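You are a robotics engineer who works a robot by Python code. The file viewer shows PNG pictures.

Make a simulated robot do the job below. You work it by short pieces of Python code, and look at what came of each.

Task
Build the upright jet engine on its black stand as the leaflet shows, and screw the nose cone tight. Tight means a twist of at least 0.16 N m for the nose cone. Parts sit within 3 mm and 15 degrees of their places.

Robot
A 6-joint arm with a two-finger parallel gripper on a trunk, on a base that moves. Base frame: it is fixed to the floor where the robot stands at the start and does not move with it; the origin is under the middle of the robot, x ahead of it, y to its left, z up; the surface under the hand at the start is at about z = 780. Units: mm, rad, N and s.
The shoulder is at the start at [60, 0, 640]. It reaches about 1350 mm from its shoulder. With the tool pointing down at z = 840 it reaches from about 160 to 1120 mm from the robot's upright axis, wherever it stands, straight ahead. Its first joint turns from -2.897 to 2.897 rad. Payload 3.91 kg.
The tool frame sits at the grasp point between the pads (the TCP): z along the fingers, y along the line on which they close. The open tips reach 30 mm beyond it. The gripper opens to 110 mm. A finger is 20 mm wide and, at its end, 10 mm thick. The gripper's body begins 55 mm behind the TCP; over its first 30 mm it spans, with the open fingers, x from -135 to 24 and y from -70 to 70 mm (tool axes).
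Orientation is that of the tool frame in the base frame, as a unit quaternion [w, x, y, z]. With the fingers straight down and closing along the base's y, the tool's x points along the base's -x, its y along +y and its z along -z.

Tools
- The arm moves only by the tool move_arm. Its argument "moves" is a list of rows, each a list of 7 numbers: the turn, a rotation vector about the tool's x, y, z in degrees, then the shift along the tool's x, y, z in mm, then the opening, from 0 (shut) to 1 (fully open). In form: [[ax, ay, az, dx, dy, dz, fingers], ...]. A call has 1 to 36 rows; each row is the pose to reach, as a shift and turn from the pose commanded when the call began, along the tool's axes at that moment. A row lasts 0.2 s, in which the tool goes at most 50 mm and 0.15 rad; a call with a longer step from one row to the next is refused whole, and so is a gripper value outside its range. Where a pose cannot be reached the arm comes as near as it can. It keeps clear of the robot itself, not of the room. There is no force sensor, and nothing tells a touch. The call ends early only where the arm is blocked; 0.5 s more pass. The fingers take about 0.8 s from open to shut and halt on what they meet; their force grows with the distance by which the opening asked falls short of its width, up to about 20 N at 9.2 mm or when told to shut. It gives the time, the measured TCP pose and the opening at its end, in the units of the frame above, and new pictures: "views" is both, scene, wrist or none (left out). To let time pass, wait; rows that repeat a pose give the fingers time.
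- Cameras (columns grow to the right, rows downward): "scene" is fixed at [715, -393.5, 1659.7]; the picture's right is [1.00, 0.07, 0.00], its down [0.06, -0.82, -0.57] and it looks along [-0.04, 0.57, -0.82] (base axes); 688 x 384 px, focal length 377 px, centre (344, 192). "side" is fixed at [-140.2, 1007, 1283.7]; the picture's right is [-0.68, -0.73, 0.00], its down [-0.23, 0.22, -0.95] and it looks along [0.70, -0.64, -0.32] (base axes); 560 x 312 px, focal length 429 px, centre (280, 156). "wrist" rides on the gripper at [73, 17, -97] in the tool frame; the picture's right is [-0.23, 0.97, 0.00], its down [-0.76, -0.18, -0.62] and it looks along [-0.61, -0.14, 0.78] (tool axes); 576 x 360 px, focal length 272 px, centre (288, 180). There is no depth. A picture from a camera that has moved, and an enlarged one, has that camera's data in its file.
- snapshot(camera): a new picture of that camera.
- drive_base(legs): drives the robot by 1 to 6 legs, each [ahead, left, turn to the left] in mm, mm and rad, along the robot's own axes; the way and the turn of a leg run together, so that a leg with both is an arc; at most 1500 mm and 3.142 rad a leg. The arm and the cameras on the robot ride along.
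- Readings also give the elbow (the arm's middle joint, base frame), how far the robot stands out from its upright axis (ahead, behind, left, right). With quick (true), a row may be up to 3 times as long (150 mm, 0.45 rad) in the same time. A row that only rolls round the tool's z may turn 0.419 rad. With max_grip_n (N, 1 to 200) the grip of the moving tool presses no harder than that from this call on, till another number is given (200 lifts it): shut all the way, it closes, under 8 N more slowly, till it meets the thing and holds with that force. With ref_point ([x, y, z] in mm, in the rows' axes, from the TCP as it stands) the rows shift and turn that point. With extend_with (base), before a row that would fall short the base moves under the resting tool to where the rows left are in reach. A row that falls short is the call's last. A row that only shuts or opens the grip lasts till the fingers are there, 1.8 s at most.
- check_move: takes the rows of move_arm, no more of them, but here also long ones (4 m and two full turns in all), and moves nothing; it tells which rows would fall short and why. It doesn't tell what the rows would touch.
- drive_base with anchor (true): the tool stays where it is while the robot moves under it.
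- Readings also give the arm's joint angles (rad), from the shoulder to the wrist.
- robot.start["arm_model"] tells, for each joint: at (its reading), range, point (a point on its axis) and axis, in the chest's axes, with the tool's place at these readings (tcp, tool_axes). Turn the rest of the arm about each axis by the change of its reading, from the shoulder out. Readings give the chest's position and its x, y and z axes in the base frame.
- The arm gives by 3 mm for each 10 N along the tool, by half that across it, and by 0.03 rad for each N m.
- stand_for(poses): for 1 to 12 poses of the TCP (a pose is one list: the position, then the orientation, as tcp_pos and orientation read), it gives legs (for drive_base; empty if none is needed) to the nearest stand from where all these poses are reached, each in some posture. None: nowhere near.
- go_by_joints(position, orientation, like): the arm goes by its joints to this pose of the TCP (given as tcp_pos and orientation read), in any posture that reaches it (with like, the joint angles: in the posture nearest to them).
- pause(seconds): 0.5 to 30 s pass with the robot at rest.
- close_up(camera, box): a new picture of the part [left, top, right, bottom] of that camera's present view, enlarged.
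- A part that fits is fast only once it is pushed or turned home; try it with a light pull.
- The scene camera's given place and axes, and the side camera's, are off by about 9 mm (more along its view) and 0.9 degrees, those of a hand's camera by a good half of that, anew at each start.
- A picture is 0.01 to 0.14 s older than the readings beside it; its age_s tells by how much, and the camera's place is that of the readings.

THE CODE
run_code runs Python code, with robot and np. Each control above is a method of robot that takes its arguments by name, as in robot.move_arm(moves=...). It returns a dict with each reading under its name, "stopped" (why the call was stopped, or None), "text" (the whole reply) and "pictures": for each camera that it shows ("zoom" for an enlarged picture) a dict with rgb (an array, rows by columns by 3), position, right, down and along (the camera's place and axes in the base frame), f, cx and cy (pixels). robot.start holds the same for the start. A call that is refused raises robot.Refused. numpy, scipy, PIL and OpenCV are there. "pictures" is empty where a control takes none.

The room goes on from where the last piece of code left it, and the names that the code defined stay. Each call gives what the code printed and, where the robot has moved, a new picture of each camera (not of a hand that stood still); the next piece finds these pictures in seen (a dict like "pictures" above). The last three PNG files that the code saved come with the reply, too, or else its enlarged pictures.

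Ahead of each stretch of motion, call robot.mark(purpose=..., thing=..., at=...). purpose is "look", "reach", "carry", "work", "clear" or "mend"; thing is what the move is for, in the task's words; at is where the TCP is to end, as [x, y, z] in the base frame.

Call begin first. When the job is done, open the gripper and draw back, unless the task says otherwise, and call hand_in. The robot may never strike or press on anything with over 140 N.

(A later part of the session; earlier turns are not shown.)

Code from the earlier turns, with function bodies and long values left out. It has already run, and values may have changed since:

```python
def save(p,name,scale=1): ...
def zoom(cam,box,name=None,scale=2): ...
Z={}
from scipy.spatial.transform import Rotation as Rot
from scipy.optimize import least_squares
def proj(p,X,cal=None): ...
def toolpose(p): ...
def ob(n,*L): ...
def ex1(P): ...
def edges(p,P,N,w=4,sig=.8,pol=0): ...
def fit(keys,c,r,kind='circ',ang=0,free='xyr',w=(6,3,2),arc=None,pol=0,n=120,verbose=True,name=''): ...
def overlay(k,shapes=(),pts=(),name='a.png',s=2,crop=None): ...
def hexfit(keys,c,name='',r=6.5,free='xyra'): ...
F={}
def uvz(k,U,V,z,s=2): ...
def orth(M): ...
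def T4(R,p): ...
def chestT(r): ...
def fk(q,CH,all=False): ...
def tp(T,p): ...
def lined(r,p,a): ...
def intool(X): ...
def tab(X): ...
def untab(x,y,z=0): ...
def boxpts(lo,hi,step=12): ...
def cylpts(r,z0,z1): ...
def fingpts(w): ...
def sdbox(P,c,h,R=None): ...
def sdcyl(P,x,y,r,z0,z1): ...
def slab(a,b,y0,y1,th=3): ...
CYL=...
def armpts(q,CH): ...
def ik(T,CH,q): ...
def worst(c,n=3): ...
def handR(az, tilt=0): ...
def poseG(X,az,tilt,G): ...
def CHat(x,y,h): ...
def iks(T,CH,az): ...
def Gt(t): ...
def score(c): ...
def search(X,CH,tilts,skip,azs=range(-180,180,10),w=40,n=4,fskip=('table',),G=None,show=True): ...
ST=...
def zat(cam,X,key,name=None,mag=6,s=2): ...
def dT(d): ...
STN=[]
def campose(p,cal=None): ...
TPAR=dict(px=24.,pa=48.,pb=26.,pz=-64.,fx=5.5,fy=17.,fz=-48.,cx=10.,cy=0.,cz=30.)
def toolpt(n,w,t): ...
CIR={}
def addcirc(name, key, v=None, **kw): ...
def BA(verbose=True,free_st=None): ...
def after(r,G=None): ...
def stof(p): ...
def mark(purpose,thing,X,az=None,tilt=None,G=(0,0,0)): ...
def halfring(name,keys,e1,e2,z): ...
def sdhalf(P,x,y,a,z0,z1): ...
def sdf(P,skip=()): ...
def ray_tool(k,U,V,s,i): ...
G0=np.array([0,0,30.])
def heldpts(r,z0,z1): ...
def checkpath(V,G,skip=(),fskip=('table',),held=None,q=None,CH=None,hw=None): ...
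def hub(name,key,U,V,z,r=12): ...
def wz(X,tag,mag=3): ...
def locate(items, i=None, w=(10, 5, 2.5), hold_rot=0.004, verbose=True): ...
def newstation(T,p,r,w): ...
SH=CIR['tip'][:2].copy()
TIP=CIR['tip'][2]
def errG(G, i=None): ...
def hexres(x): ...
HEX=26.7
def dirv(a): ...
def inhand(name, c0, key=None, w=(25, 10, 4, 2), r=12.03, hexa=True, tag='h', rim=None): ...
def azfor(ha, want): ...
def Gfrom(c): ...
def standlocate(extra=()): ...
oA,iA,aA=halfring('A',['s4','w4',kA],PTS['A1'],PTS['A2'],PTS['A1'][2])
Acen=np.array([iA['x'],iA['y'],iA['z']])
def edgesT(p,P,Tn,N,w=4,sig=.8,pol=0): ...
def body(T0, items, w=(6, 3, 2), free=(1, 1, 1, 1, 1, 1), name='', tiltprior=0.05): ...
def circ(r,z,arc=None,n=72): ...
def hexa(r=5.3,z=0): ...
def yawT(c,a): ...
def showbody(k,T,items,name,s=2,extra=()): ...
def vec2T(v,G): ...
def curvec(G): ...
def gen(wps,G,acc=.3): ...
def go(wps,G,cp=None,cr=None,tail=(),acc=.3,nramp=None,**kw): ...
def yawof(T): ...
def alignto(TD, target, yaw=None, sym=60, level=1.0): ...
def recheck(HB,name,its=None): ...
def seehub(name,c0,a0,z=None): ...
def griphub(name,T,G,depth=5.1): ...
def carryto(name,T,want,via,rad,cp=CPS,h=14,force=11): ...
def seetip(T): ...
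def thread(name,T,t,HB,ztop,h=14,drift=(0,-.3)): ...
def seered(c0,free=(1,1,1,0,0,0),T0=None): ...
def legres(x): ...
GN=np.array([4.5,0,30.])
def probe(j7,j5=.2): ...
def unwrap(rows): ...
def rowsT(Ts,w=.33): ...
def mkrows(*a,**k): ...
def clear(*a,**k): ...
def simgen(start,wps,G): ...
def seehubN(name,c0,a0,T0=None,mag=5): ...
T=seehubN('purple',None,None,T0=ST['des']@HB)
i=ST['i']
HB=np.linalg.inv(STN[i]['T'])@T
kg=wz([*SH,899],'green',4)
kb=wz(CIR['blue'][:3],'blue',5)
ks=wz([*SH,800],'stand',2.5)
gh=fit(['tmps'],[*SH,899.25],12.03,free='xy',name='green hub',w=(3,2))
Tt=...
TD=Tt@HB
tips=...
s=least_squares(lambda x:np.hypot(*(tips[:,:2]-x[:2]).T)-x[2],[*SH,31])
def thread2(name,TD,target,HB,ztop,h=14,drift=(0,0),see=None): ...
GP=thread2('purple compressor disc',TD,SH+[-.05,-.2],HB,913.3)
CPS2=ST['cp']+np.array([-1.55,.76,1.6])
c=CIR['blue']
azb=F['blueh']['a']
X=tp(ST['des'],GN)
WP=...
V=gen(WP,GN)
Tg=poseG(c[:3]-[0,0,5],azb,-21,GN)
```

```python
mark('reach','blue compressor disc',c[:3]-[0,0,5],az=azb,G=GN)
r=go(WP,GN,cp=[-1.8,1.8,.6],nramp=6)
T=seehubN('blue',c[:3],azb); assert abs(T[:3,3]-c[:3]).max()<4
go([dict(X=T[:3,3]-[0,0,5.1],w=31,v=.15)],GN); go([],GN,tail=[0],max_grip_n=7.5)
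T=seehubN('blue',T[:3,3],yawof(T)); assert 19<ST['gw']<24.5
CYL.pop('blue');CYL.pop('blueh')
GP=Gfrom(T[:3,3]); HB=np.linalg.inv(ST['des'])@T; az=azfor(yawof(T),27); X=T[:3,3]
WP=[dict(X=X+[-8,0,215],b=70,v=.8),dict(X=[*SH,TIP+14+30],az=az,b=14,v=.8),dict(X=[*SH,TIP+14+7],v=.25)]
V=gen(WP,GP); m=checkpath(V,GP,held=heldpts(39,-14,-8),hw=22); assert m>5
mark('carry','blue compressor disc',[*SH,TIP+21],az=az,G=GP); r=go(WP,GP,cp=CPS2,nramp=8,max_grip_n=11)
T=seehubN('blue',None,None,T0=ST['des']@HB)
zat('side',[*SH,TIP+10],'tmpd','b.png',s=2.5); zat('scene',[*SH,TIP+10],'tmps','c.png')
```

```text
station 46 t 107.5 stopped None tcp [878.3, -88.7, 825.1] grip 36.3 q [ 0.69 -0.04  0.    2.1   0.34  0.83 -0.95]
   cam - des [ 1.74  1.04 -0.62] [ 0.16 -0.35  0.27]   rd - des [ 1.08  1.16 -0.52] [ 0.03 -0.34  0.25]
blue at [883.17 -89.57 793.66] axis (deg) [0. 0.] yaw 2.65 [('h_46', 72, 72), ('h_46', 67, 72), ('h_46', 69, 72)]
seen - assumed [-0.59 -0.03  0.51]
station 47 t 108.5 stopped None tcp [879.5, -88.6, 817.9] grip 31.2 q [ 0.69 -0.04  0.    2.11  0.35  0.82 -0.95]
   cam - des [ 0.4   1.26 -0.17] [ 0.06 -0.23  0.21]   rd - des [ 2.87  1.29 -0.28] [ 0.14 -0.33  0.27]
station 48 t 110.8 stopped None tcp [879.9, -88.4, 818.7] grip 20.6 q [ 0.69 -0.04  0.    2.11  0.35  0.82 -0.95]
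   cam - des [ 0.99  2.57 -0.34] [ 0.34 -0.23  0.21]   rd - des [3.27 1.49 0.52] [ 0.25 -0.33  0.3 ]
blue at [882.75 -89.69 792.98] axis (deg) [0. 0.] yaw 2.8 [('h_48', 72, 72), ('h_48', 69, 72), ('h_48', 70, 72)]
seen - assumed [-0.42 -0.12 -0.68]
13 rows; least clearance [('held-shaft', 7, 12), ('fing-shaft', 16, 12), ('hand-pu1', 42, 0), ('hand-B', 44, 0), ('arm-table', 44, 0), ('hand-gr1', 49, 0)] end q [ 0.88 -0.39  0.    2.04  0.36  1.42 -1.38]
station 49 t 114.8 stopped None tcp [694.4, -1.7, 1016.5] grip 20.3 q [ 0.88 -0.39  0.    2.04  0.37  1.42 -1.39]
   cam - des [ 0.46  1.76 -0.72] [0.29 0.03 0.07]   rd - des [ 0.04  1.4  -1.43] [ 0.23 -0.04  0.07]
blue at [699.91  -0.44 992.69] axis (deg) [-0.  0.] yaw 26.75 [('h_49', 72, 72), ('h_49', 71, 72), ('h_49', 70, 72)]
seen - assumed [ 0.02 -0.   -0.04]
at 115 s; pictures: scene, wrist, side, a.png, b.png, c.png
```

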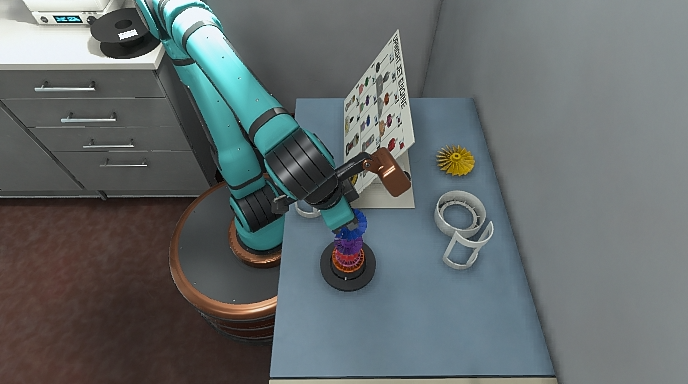

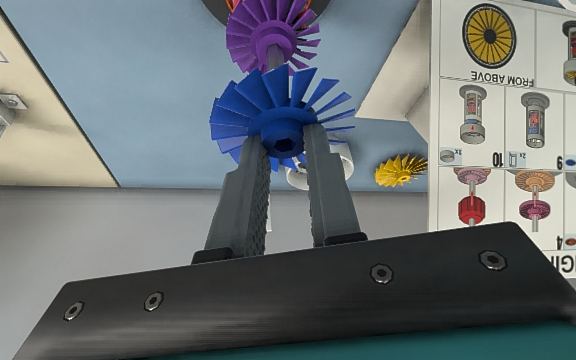

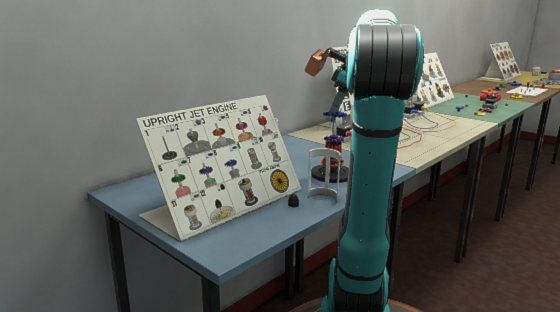

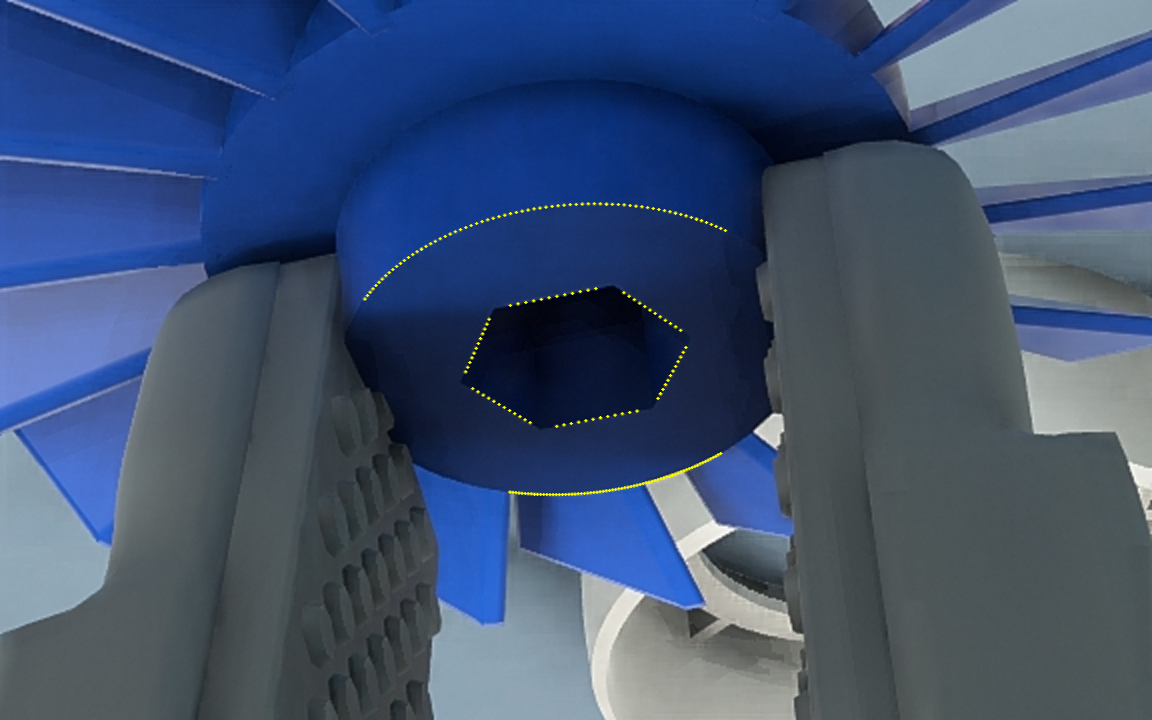

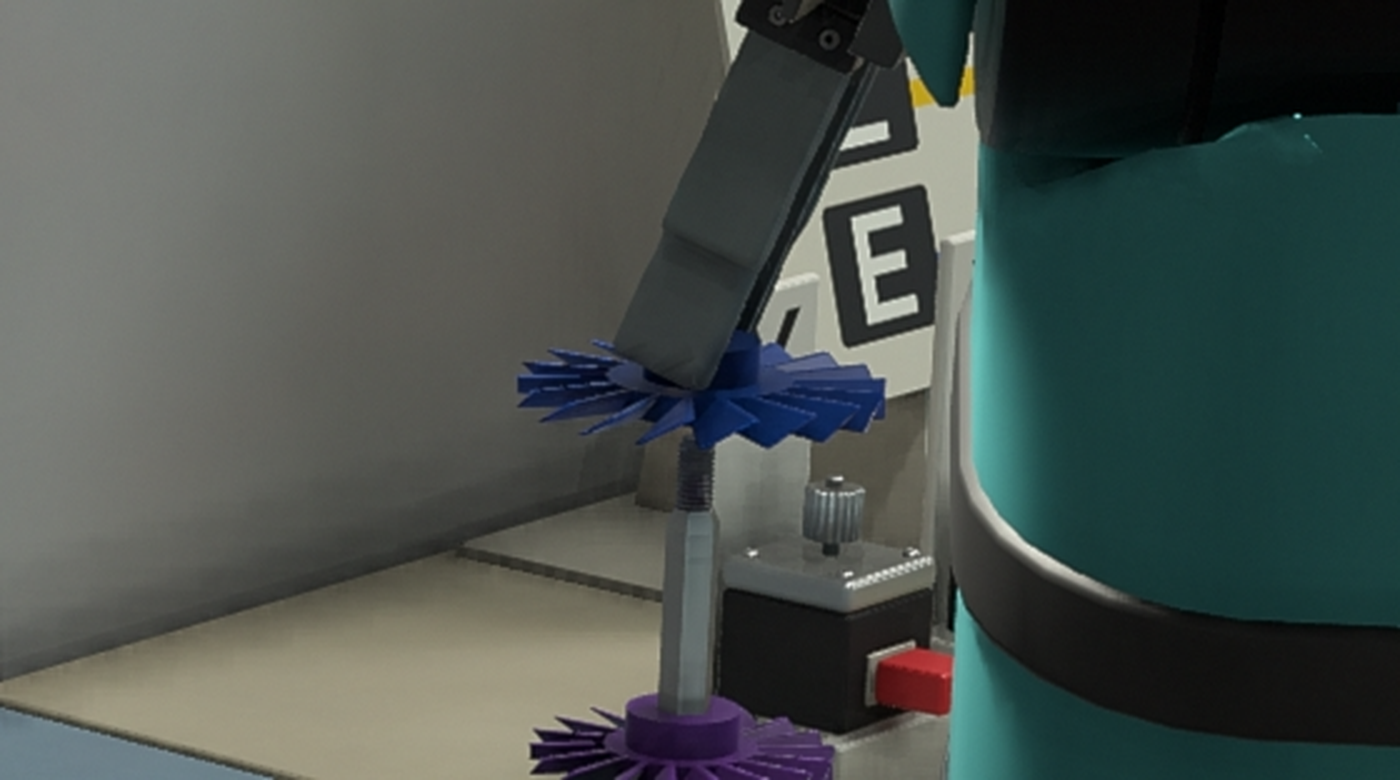

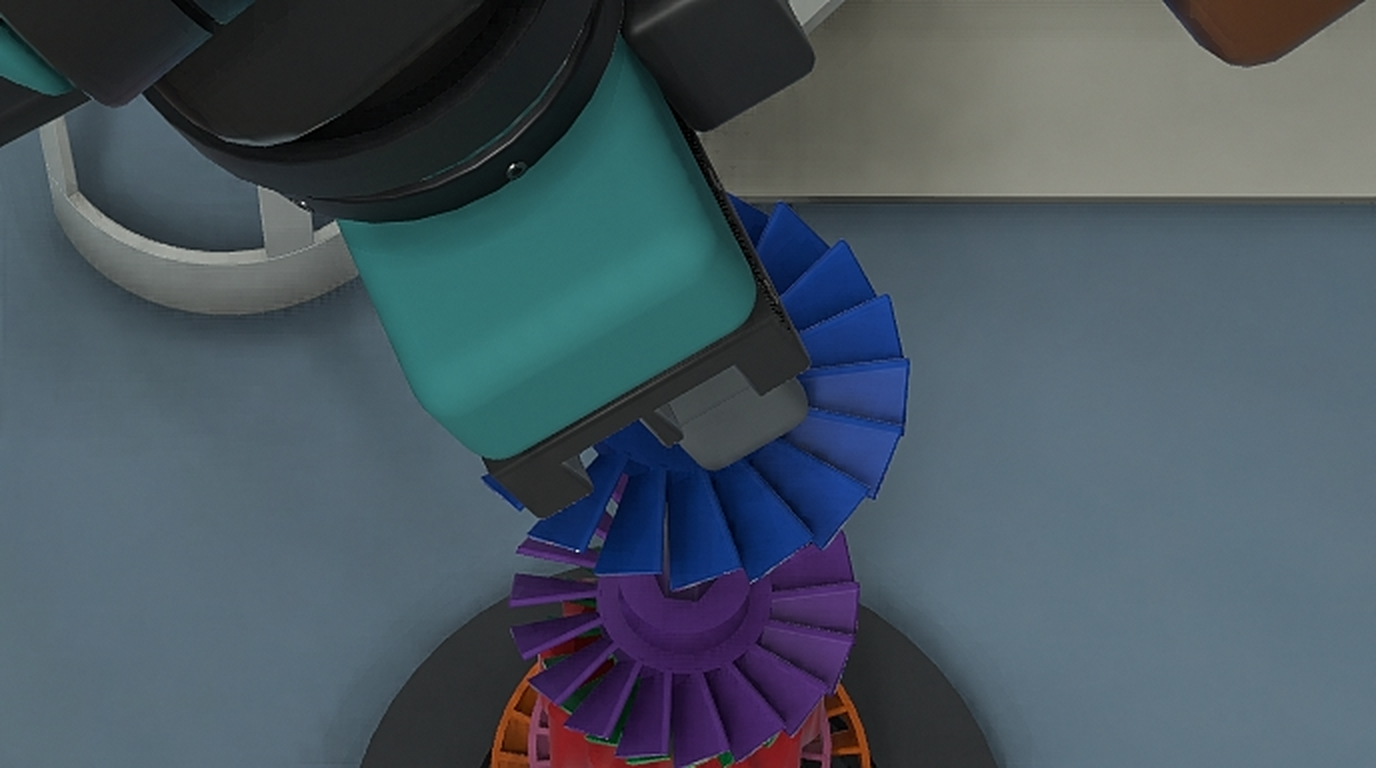

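```python
def rotprior():
    s=STN[ST['i']]; R=Rot.from_matrix(np.array([s['cam'][:3,:3],s['rd'][:3,:3]])).mean().as_matrix(); s['T']=T4(R,s['T'][:3,3])
i=ST['i']; HB=np.linalg.inv(STN[i]['T'])@T; rotprior()
kg=wz([*SH,913],'pur',4); ks=wz([*SH,800],'stand',2.5)
gh=fit(['tmps','tmpd'],[*SH,913.25],12.03,free='xyz',name='purple hub',w=(3,2))
Tt=locate([(kg,gh['c'],12.03,(70,340),1),(ks,CIR['stand'][:3],CIR['stand'][3],(-75,-35),1),(ks,CIR['stand'][:3],CIR['stand'][3],(75,105),1)],w=(12,6,3,2),hold_rot=.0008)
TD=Tt@HB; print('bore - shaft',TD[:3,3]-[*SH,TIP+14],yawof(TD)%60)
print('screw',proj(Z['tmpd'],tp(Tt,toolpt(('fs',1,1),20.3,TPAR)))*2.5-.5,'seen (828,39)'); u=proj(Z['tmpd'],tp(TD,circ(38,-11)[0]))*2.5-.5; print('disc centre in side',(u[:,0].min()+u[:,0].max())/2,'seen',(517+886)/2)
tips=np.array([uvz('tmps',u,v,TD[2,3]-8) for u,v in [(780,203),(843,240),(887,294),(908,360)]]+[uvz('tmps',u,v,TD[2,3]-14) for u,v in []]); print(np.hypot(*(tips[:,:2]-TD[:2,3]).T))
overlay(kg,[gh],name='a.png'); overlay(ks,[dict(zip('xyzr',CIR['stand']))],name='b.png')
```

```text
purple hub circ {'x': 699.95, 'y': -0.3, 'z': 913.38, 'r': 12.03, 'a': 0.0} inl 165 / 209 med 0.23
located 49 true-des [-0.2   0.84 -0.53] [ 0.25 -0.03  0.07] true-cmd [ 1.85 -0.92 -1.33]
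  inliers [('pur_49', 61), ('stand_49', 33), ('stand_49', 9)]
bore - shaft [-0.16  0.95  6.44] 26.81976599779767
screw [828.76  38.52] seen (828,39)
disc centre in side 697.5622303651619 seen 701.5
[37.35 37.52 37.41 37.34]
at 115 s; pictures: a.png, b.png
```

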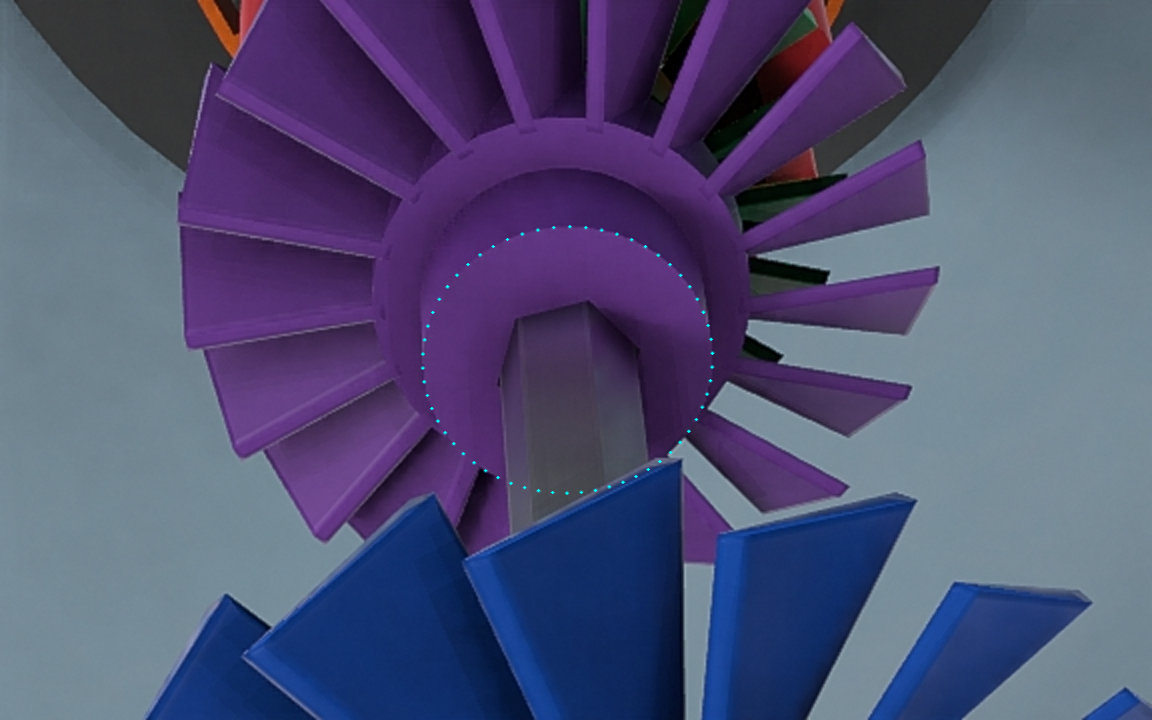

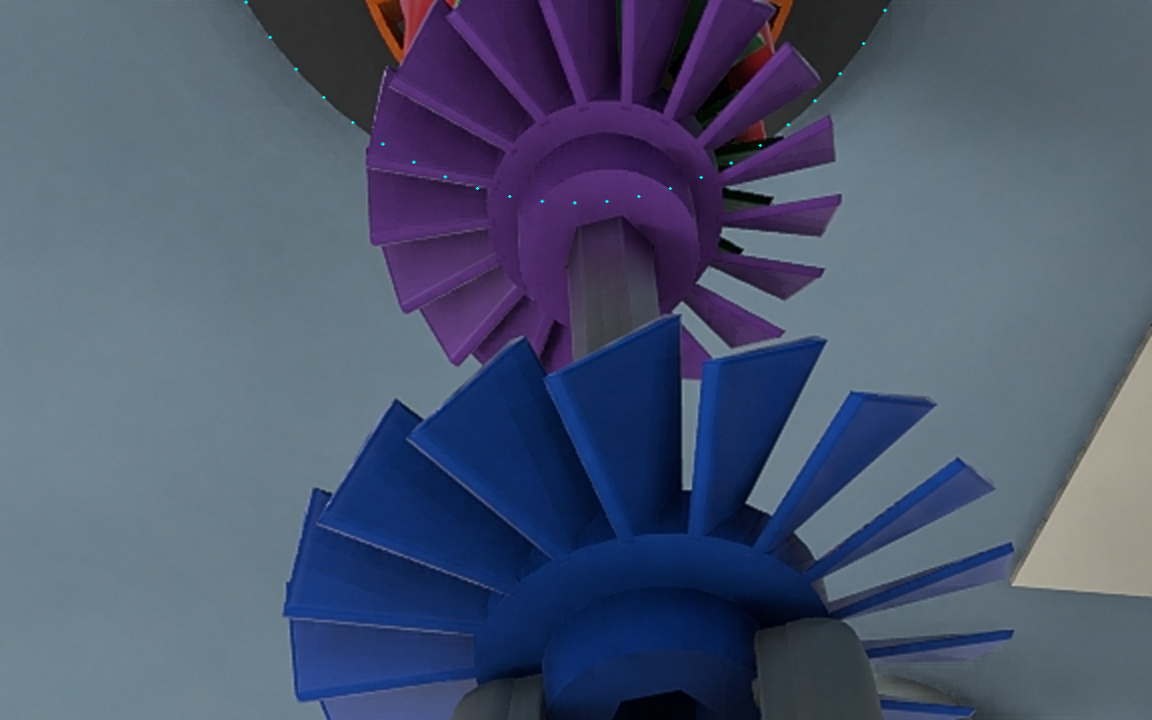

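```python
GP=thread2('blue compressor disc',TD,SH+[.58,.3],HB,927.1)
zat('side',[*SH,915],'tmpd','b.png',s=2.5)
```

```text
shift [ 0.74 -0.65 -2.  ] yaw -0.12 level [0. 0.]
station 50 t 116.5 stopped None tcp [695.4, -2.6, 983.3] grip 20.3 q [ 0.88 -0.39  0.    2.1   0.37  1.36 -1.41]
   cam - des [-1.02  1.84 -0.6 ] [0.39 0.08 0.15]   rd - des [ 0.3   1.14 -0.46] [0.43 0.12 0.24]
blue compressor disc at [700.82  -1.01 958.35] axis (deg) [-0. -0.] yaw 26.55 [('h_50', 51, 69), ('h_50', 72, 72), ('h_50', 34, 64)]
moved in grip [ 0.17  0.08 -0.17] -0.1
station 51 t 117.6 stopped None tcp [696.4, -2.7, 952.7] grip 20.3 q [ 0.88 -0.39  0.    2.15  0.37  1.31 -1.43]
   cam - des [-0.81  2.83 -0.54] [0.35 0.1  0.29]   rd - des [ 1.3   1.04 -0.56] [0.43 0.12 0.24]
blue compressor disc at [700.73  -1.   927.93] axis (deg) [-0. -0.] yaw 26.86 [('h_51', 28, 43), ('h_51', 71, 72), ('h_51', 3, 4)]
moved in grip [ 0.07  0.09 -0.09] 0.2
at 118 s; pictures: scene, wrist, side, a.png, b.png
```

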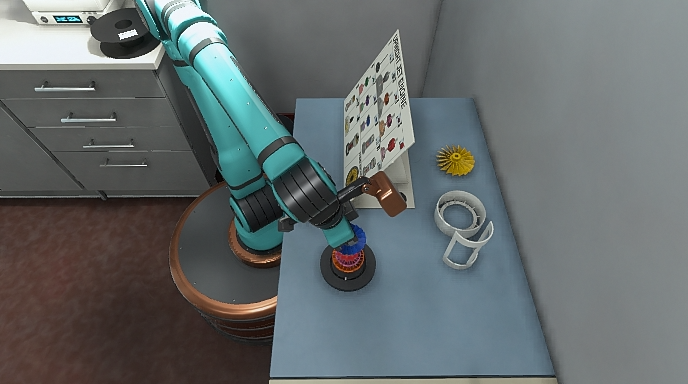

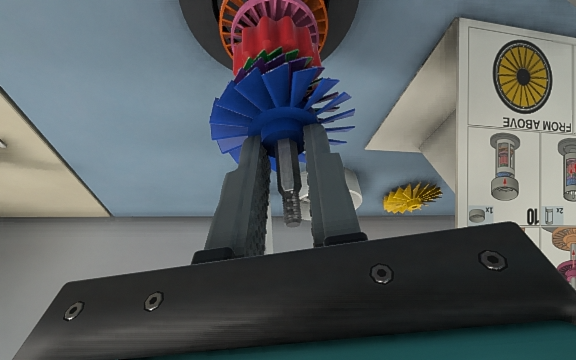

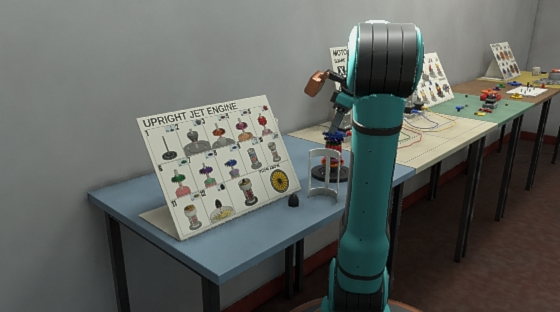

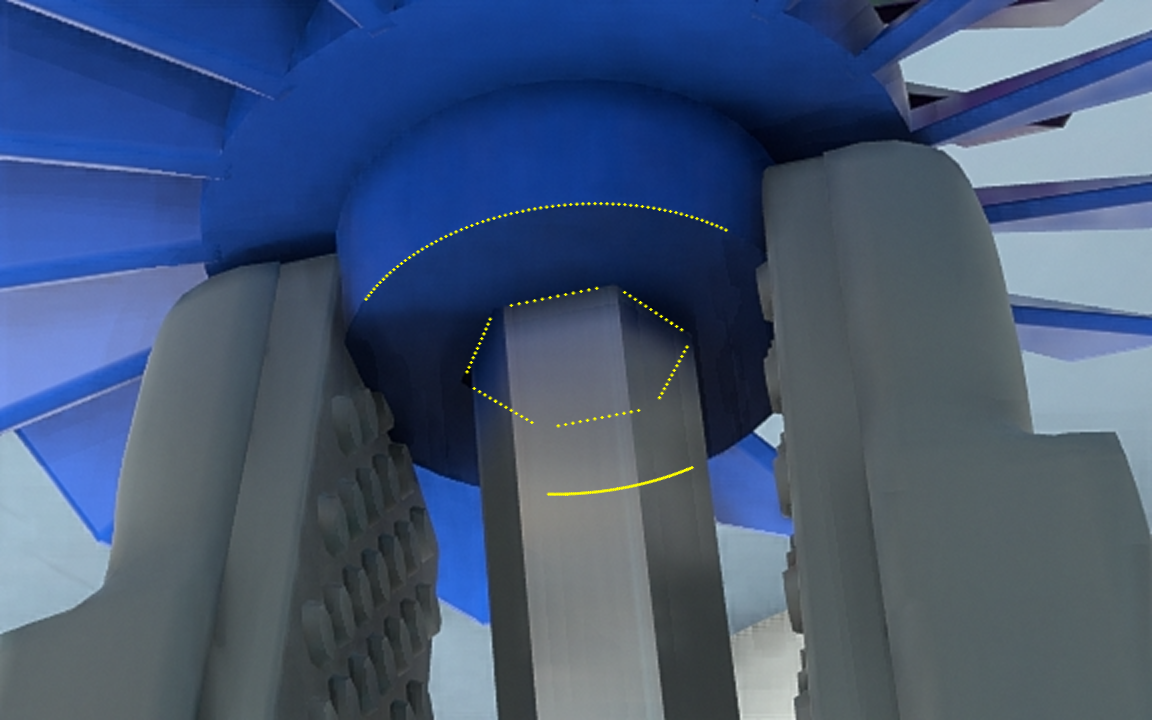

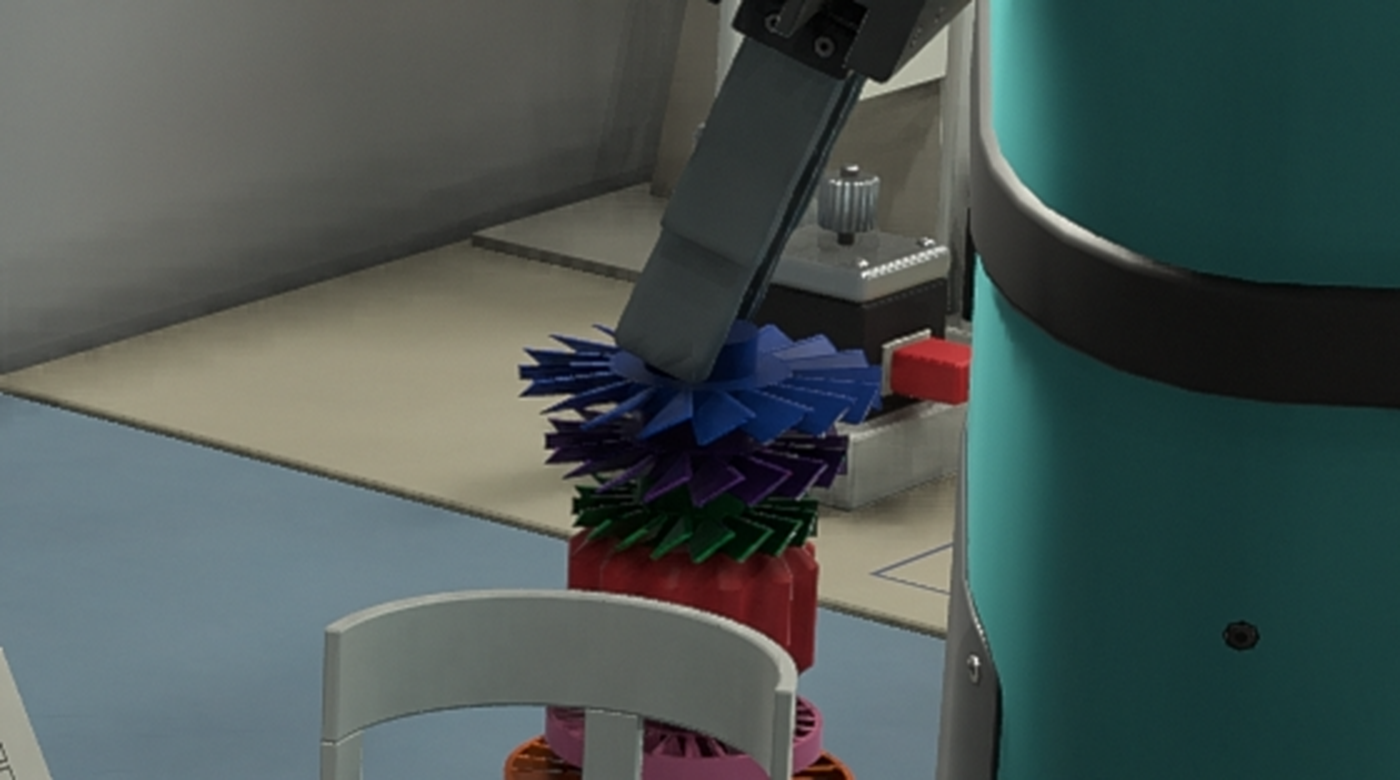

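```python
mark('clear','blue compressor disc',tp(ST['des'],GP),G=GP)
r=go([],GP,tail=[38])
CYL['b1']=(SH[0],SH[1],38,913,920); CYL['b2']=(SH[0],SH[1],12,913,927.4)
def halfgeo(z=0,arc=84): return [circ(44,z,(-arc,arc)),circ(41,z,(-arc,arc))]
def seg(a,b,n=10,nrm=(1,0,0)):
    a=np.array(a,float);b=np.array(b,float); P=a+(b-a)*np.linspace(.15,.85,n)[:,None]; return P,np.tile(nrm,(n,1)).astype(float),np.tile((b-a)/np.linalg.norm(b-a),(n,1))
EA=86.4
def ends(z=0): return [seg(41*dirv(s*EA)+[0,0,z],44*dirv(s*EA)+[0,0,z],8) for s in (1,-1)]
TA_=body(yawT(Acen,aA),[(k_,g,1) for k_ in ('s4','w4','A_5','A_13') for g in halfgeo()+ends()],w=(3,2),free=(1,1,1,0,0,1),name='A')
oB,iB,aB=halfring('B',['s7'],uvz('s7',678,230,TA_[2,3]),uvz('s7',1094,110,TA_[2,3]),TA_[2,3])
TB_=body(yawT([iB['x'],iB['y'],TA_[2,3]],aB),[('s7',g,1) for g in halfgeo()+ends()],w=(3,2),free=(1,1,0,0,0,1),name='B')
showbody('A_13',TA_,[('A_13',g,1) for g in halfgeo()+ends()],'a.png')
HALF={'A':(*TA_[:2,3],yawof(TA_),779,920.2),'B':(*TB_[:2,3],yawof(TB_),779,920.2)}
gA=tp(TA_,[42.1,0,0]); azA=yawof(TA_)+90; X=tp(ST['des'],G0)
WP=[dict(X=X+[0,0,80],b=25,v=.7),dict(X=[gA[0]+15,gA[1]-22,985],az=azA,tilt=0,w=24,b=35),dict(X=gA+[0,0,4],v=.5)]
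V=gen(WP,G0); checkpath(V,G0); checkpath(V[3:],G0,skip=('A',)); print(V[:,:6].round(0))
```

```text
station 52 t 118.2 stopped None tcp [695.2, -3.3, 952.8] grip 38.2 q [ 0.88 -0.39  0.    2.15  0.38  1.31 -1.44]
   cam - des [ 2.08  1.95 -0.26] [ 0.37 -0.28  0.17]   rd - des [ 0.1   0.44 -0.46] [ 0.44 -0.34  0.09]
A at [588.5  171.14 920.16] axis (deg) [0. 0.] yaw -65.81 [('s4', 67, 72), ('s4', 68, 72), ('s4', 3, 8), ('s4', 8, 8), ('w4', 72, 72), ('w4', 72, 72), ('w4', 8, 8), ('w4', 8, 8), ('A_5', 58, 72), ('A_5', 72, 72), ('A_5', 8, 8), ('A_5', 8, 8), ('A_13', 70, 72), ('A_13', 59, 72), ('A_13', 8, 8), ('A_13', 8, 8)]
B outer circ {'x': 971.72, 'y': 50.61, 'z': 920.16, 'r': 44.19, 'a': 0.0} inl 119 / 120 med 0.14
B inner circ {'x': 971.97, 'y': 50.49, 'z': 920.16, 'r': 40.92, 'a': 0.0} inl 119 / 120 med 0.15
mid [973.1   48.   920.16] az -68.79811076526434
B at [971.85  50.49 920.16] axis (deg) [0. 0.] yaw -68.89 [('s7', 68, 72), ('s7', 69, 72), ('s7', 8, 8), ('s7', 8, 8)]
10 rows; least clearance [('fing-b2', 9, 0), ('fing-A', 10, 9), ('fing-shaft', 13, 0), ('fing-b1', 13, 0), ('fing-pu2', 21, 0), ('fing-pu1', 27, 0)] end q [ 0.49 -0.63  0.    2.26 -0.    1.51 -0.91]
7 rows; least clearance [('fing-shaft', 28, 0), ('arm-table', 57, 0), ('hand-leaflet', 57, 6), ('fing-b2', 70, 0), ('self', 73, 3), ('fing-b1', 75, 1)] end q [ 0.49 -0.63  0.    2.26 -0.    1.51 -0.91]
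[[705.   1. 937.  27. -21.  38.]
 [705.   1. 961.  27. -21.  38.]
 [703.   3. 994.  27. -21.  38.]
 [680.  33. 999.  26. -15.  34.]
 [655.  66. 993.  25.  -9.  30.]
 [631.  97. 985.  24.  -3.  26.]
 [617. 117. 965.  24.  -0.  24.]
 [611. 126. 944.  24.   0.  24.]
 [607. 131. 930.  24.   0.  24.]
 [606. 133. 924.  24.   0.  24.]]
at 118 s; pictures: scene, wrist, side, a.png
```

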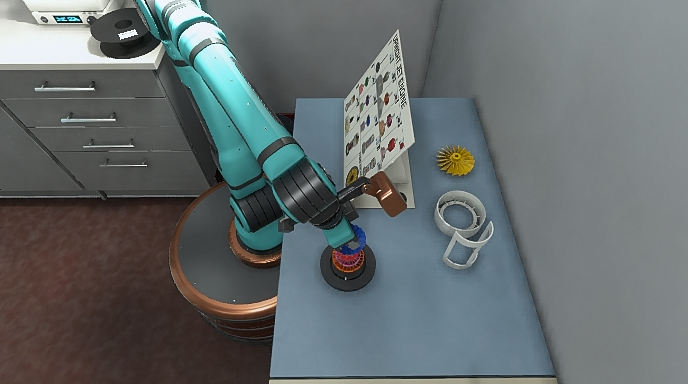

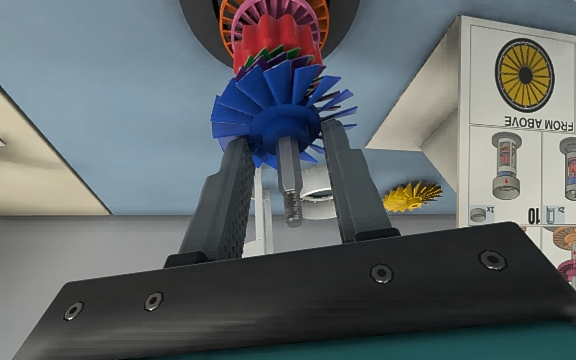

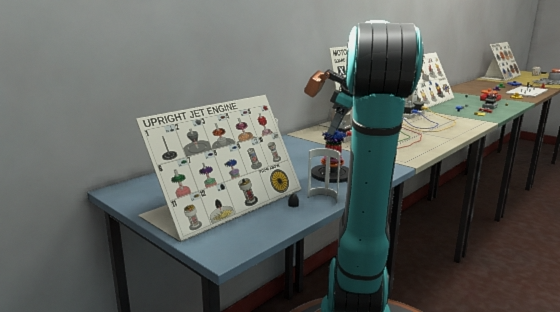

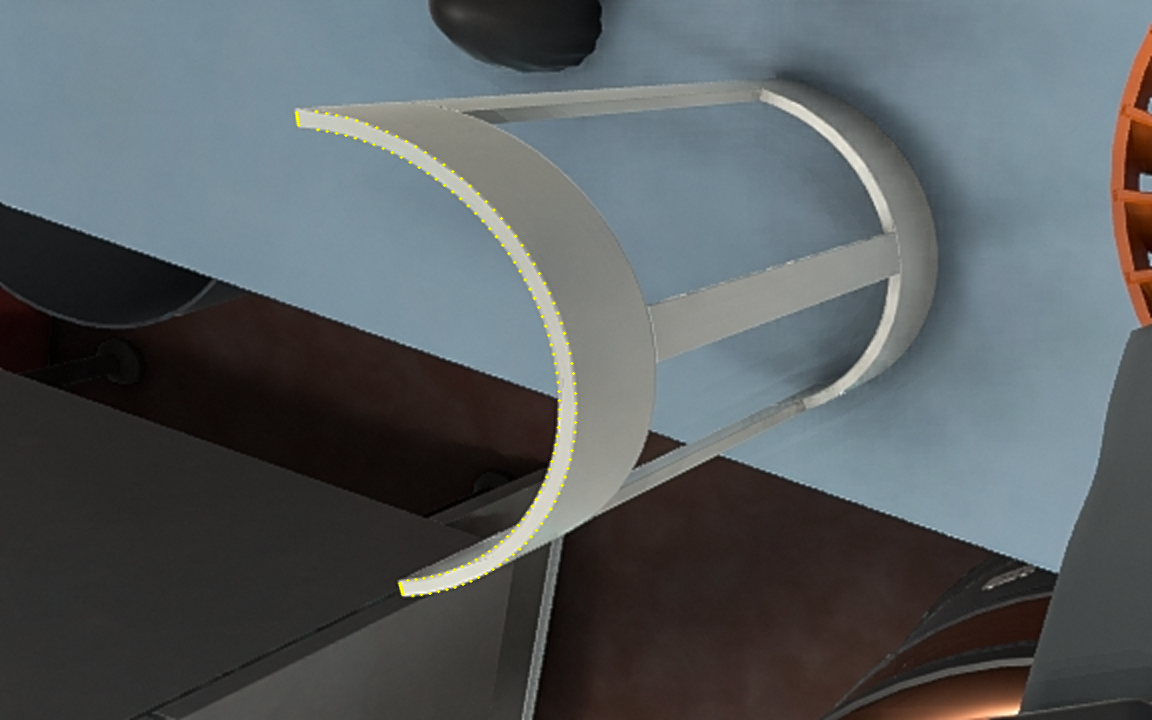

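```python
print(CYL); print(HALF)
p=robot.snapshot(camera='scene')['pictures']['scene']; save(p,'sc.png',2)
p=robot.snapshot(camera='side')['pictures']['side']; save(p,'sd.png',2)
```

```text
{'stand': (699.8, -0.6, 68, 779, 793.2), 'shaft': (699.8, -0.6, 5.8, 793, 971.7), 'yellow': (992, 353, 53, 780, 802), 'fc': (978.1697013063905, 151.23382112299737, 60, 780, 830), 'nose': (622.3, 248.6, 16, 779, 816), 'motors': (900, -480, 170, 780, 1000), 'g1': (np.float64(699.8833248741739), np.float64(-0.44174372533864803), 25, 793, 823.3), 'o1': (np.float64(699.8833248741739), np.float64(-0.44174372533864803), 37.1, 823, 829.4), 'o2': (np.float64(699.8833248741739), np.float64(-0.44174372533864803), 12, 823, 837.4), 'p1': (np.float64(699.8833248741739), np.float64(-0.44174372533864803), 29, 837, 843.4), 'p2': (np.float64(699.8833248741739), np.float64(-0.44174372533864803), 12, 837, 851.4), 'r1': (np.float64(699.8833248741739), np.float64(-0.44174372533864803), 27, 851, 885.4), 'cable': (740, -420, 85, 779, 792), 'gr1': (np.float64(699.8833248741739), np.float64(-0.44174372533864803), 26, 885, 892), 'gr2': (np.float64(699.8833248741739), np.float64(-0.44174372533864803), 12, 885, 899.4), 'pu1': (np.float64(699.8833248741739), np.float64(-0.44174372533864803), 32, 899, 906), 'pu2': (np.float64(699.8833248741739), np.float64(-0.44174372533864803), 12, 899, 913.4), 'b1': (np.float64(699.8833248741739), np.float64(-0.44174372533864803), 38, 913, 920), 'b2': (np.float64(699.8833248741739), np.float64(-0.44174372533864803), 12, 913, 927.4)}
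{'A': (np.float64(588.497510967886), np.float64(171.14463435453783), np.float64(-65.81159642563564), 779, 920.2), 'B': (np.float64(971.8548134074867), np.float64(50.48837748550092), np.float64(-68.88959506241395), 779, 920.2)}
at 118 s; pictures: sc.png, sd.png
```

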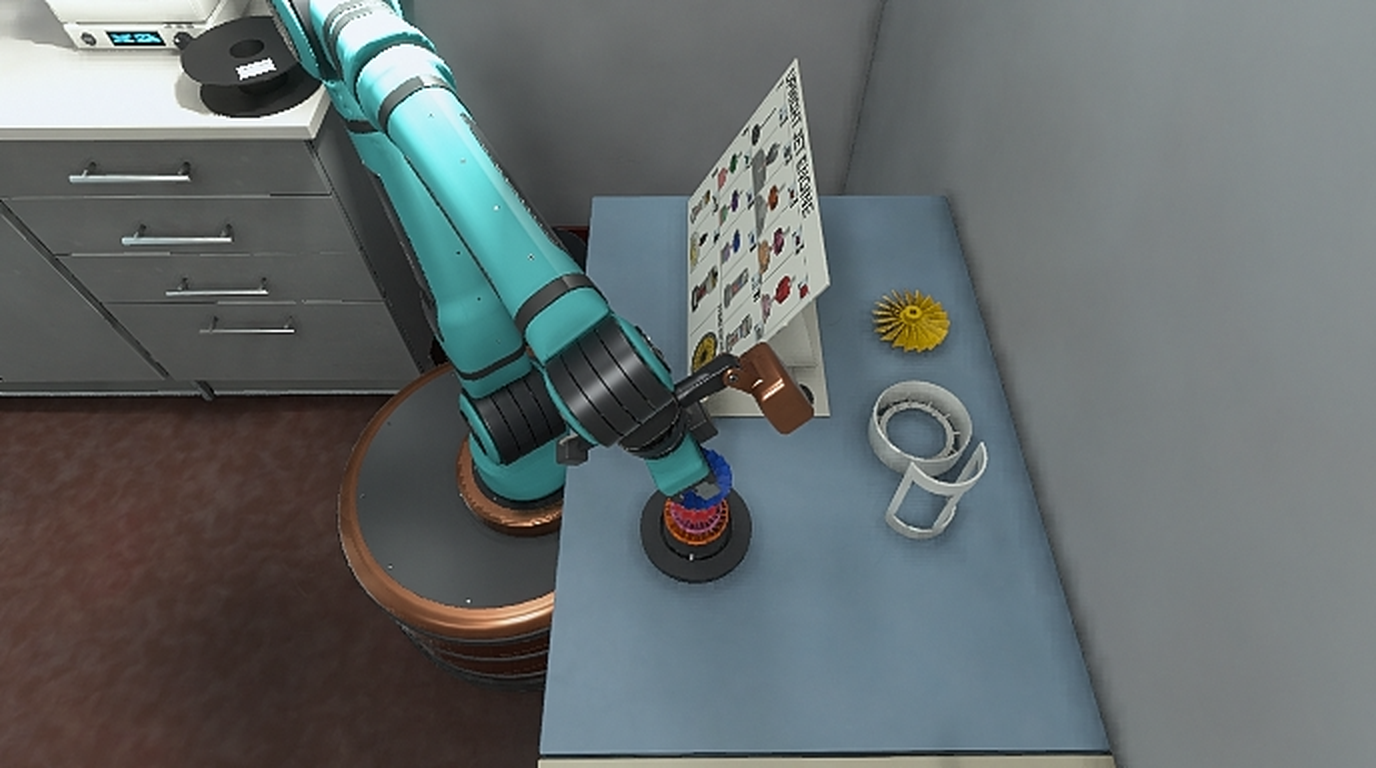

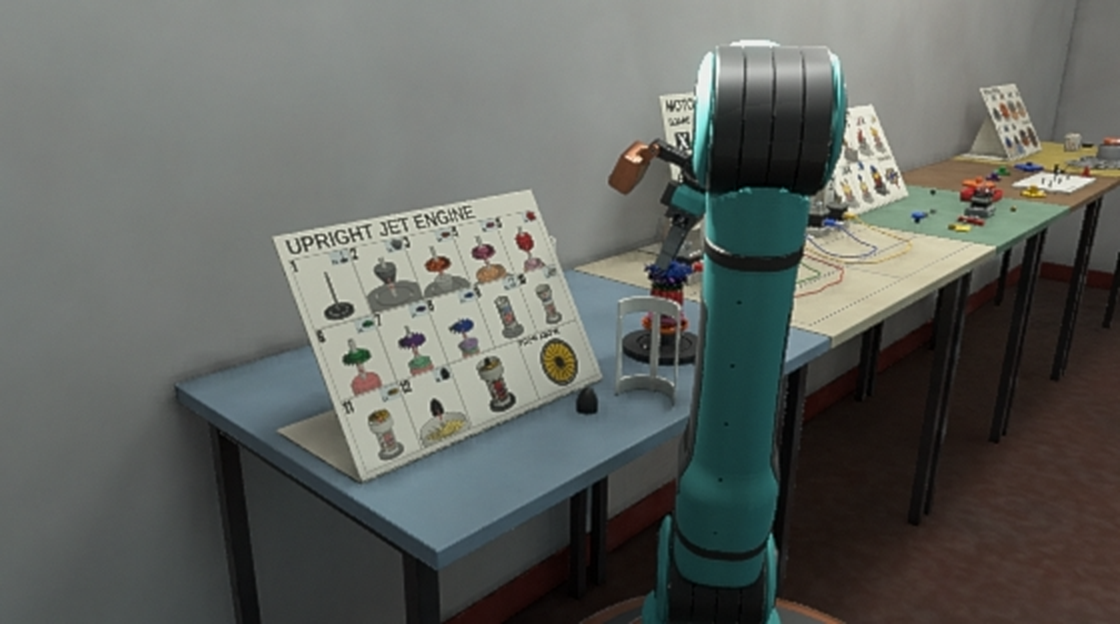

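```python
p=zoom('side',[215,128,308,180],'a.png',2)
p=zoom('side',[215,165,308,217],'b.png',2)
p=zoom('side',[165,180,258,232],'c.png',2)
```

```text
at 118 s; pictures: a.png, b.png, c.png
```

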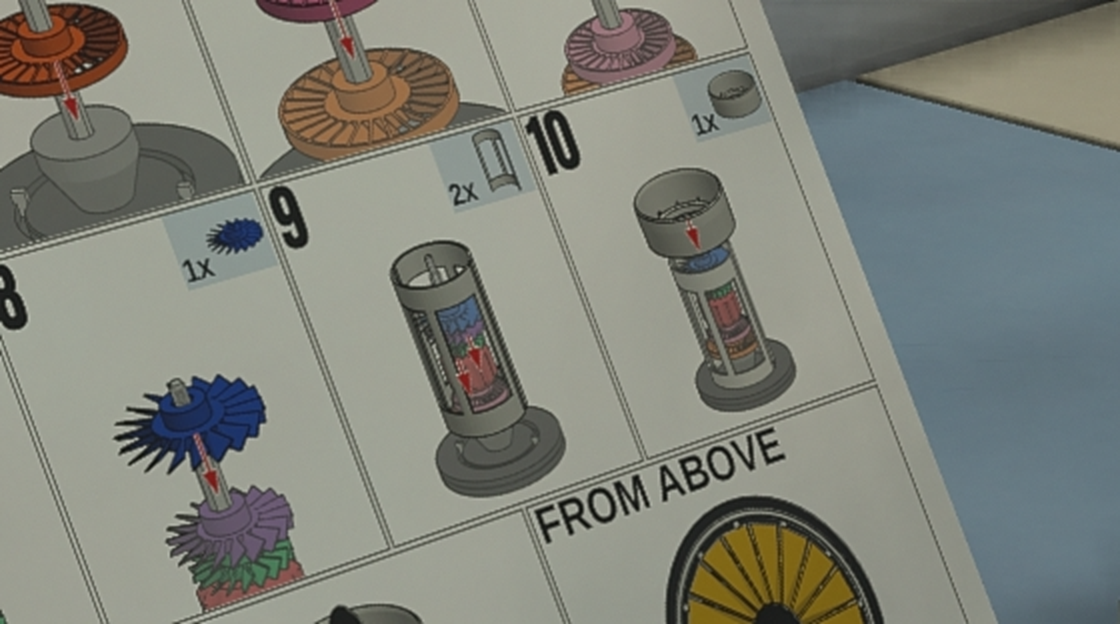

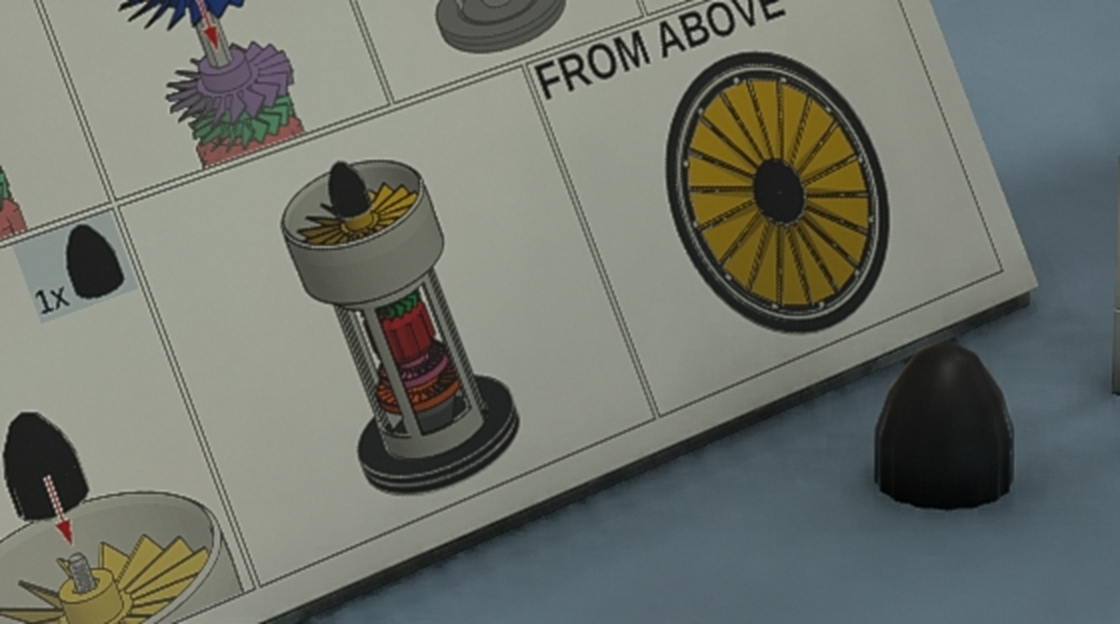

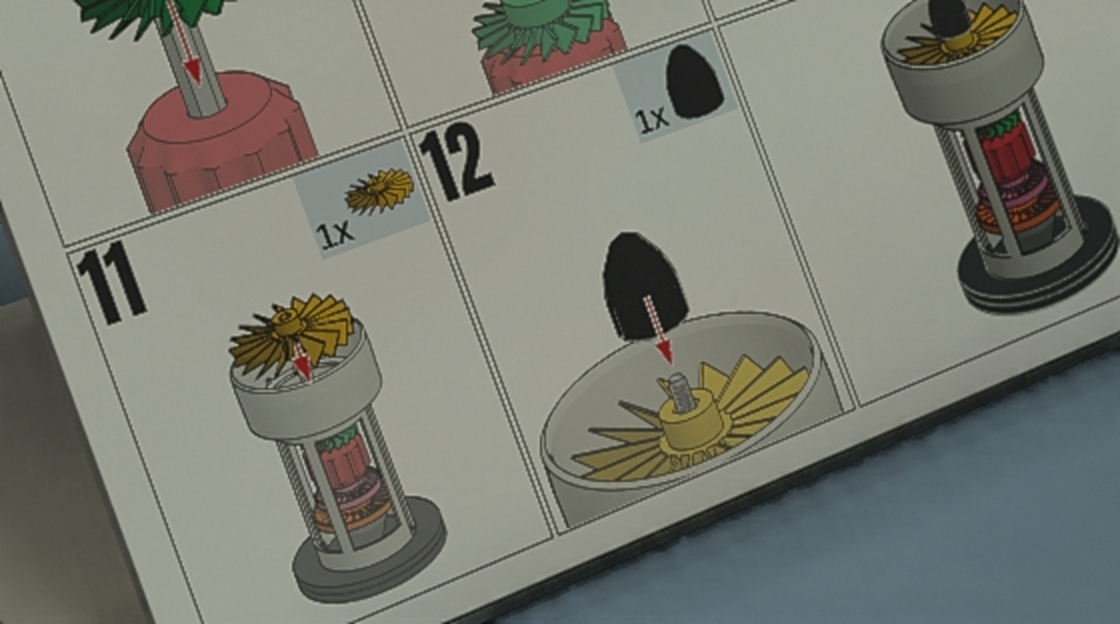

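```python
mark('reach','first casing half',gA+[0,0,4],az=azA,tilt=0,G=G0)
r=go(WP,G0,max_grip_n=20)
save(ST['p'],'w.png',2)
k=wz(TA_[:3,3],'A',2.2); overlay(k,[tp(TA_,g[0]) for g in halfgeo(0)+ends(0)],name='a.png')
zat('side',TA_[:3,3]+[0,0,-55],'dA',mag=4); overlay('dA',[tp(TA_,g[0]) for g in halfgeo(0)+ends(0)+halfgeo(-140.8)],name='b.png')
```

```text
station 53 t 121.8 stopped None tcp [605.6, 131.1, 952.7] grip 24.0 q [ 0.5  -0.63  0.    2.26  0.    1.5  -0.92]
   cam - des [ 0.02  0.2  -0.77] [ 0.07 -0.14  0.1 ]   rd - des [-0.15 -1.64 -1.46] [ 0.07 -0.34  0.05]
at 122 s; pictures: scene, wrist, side, w.png, a.png, b.png
```

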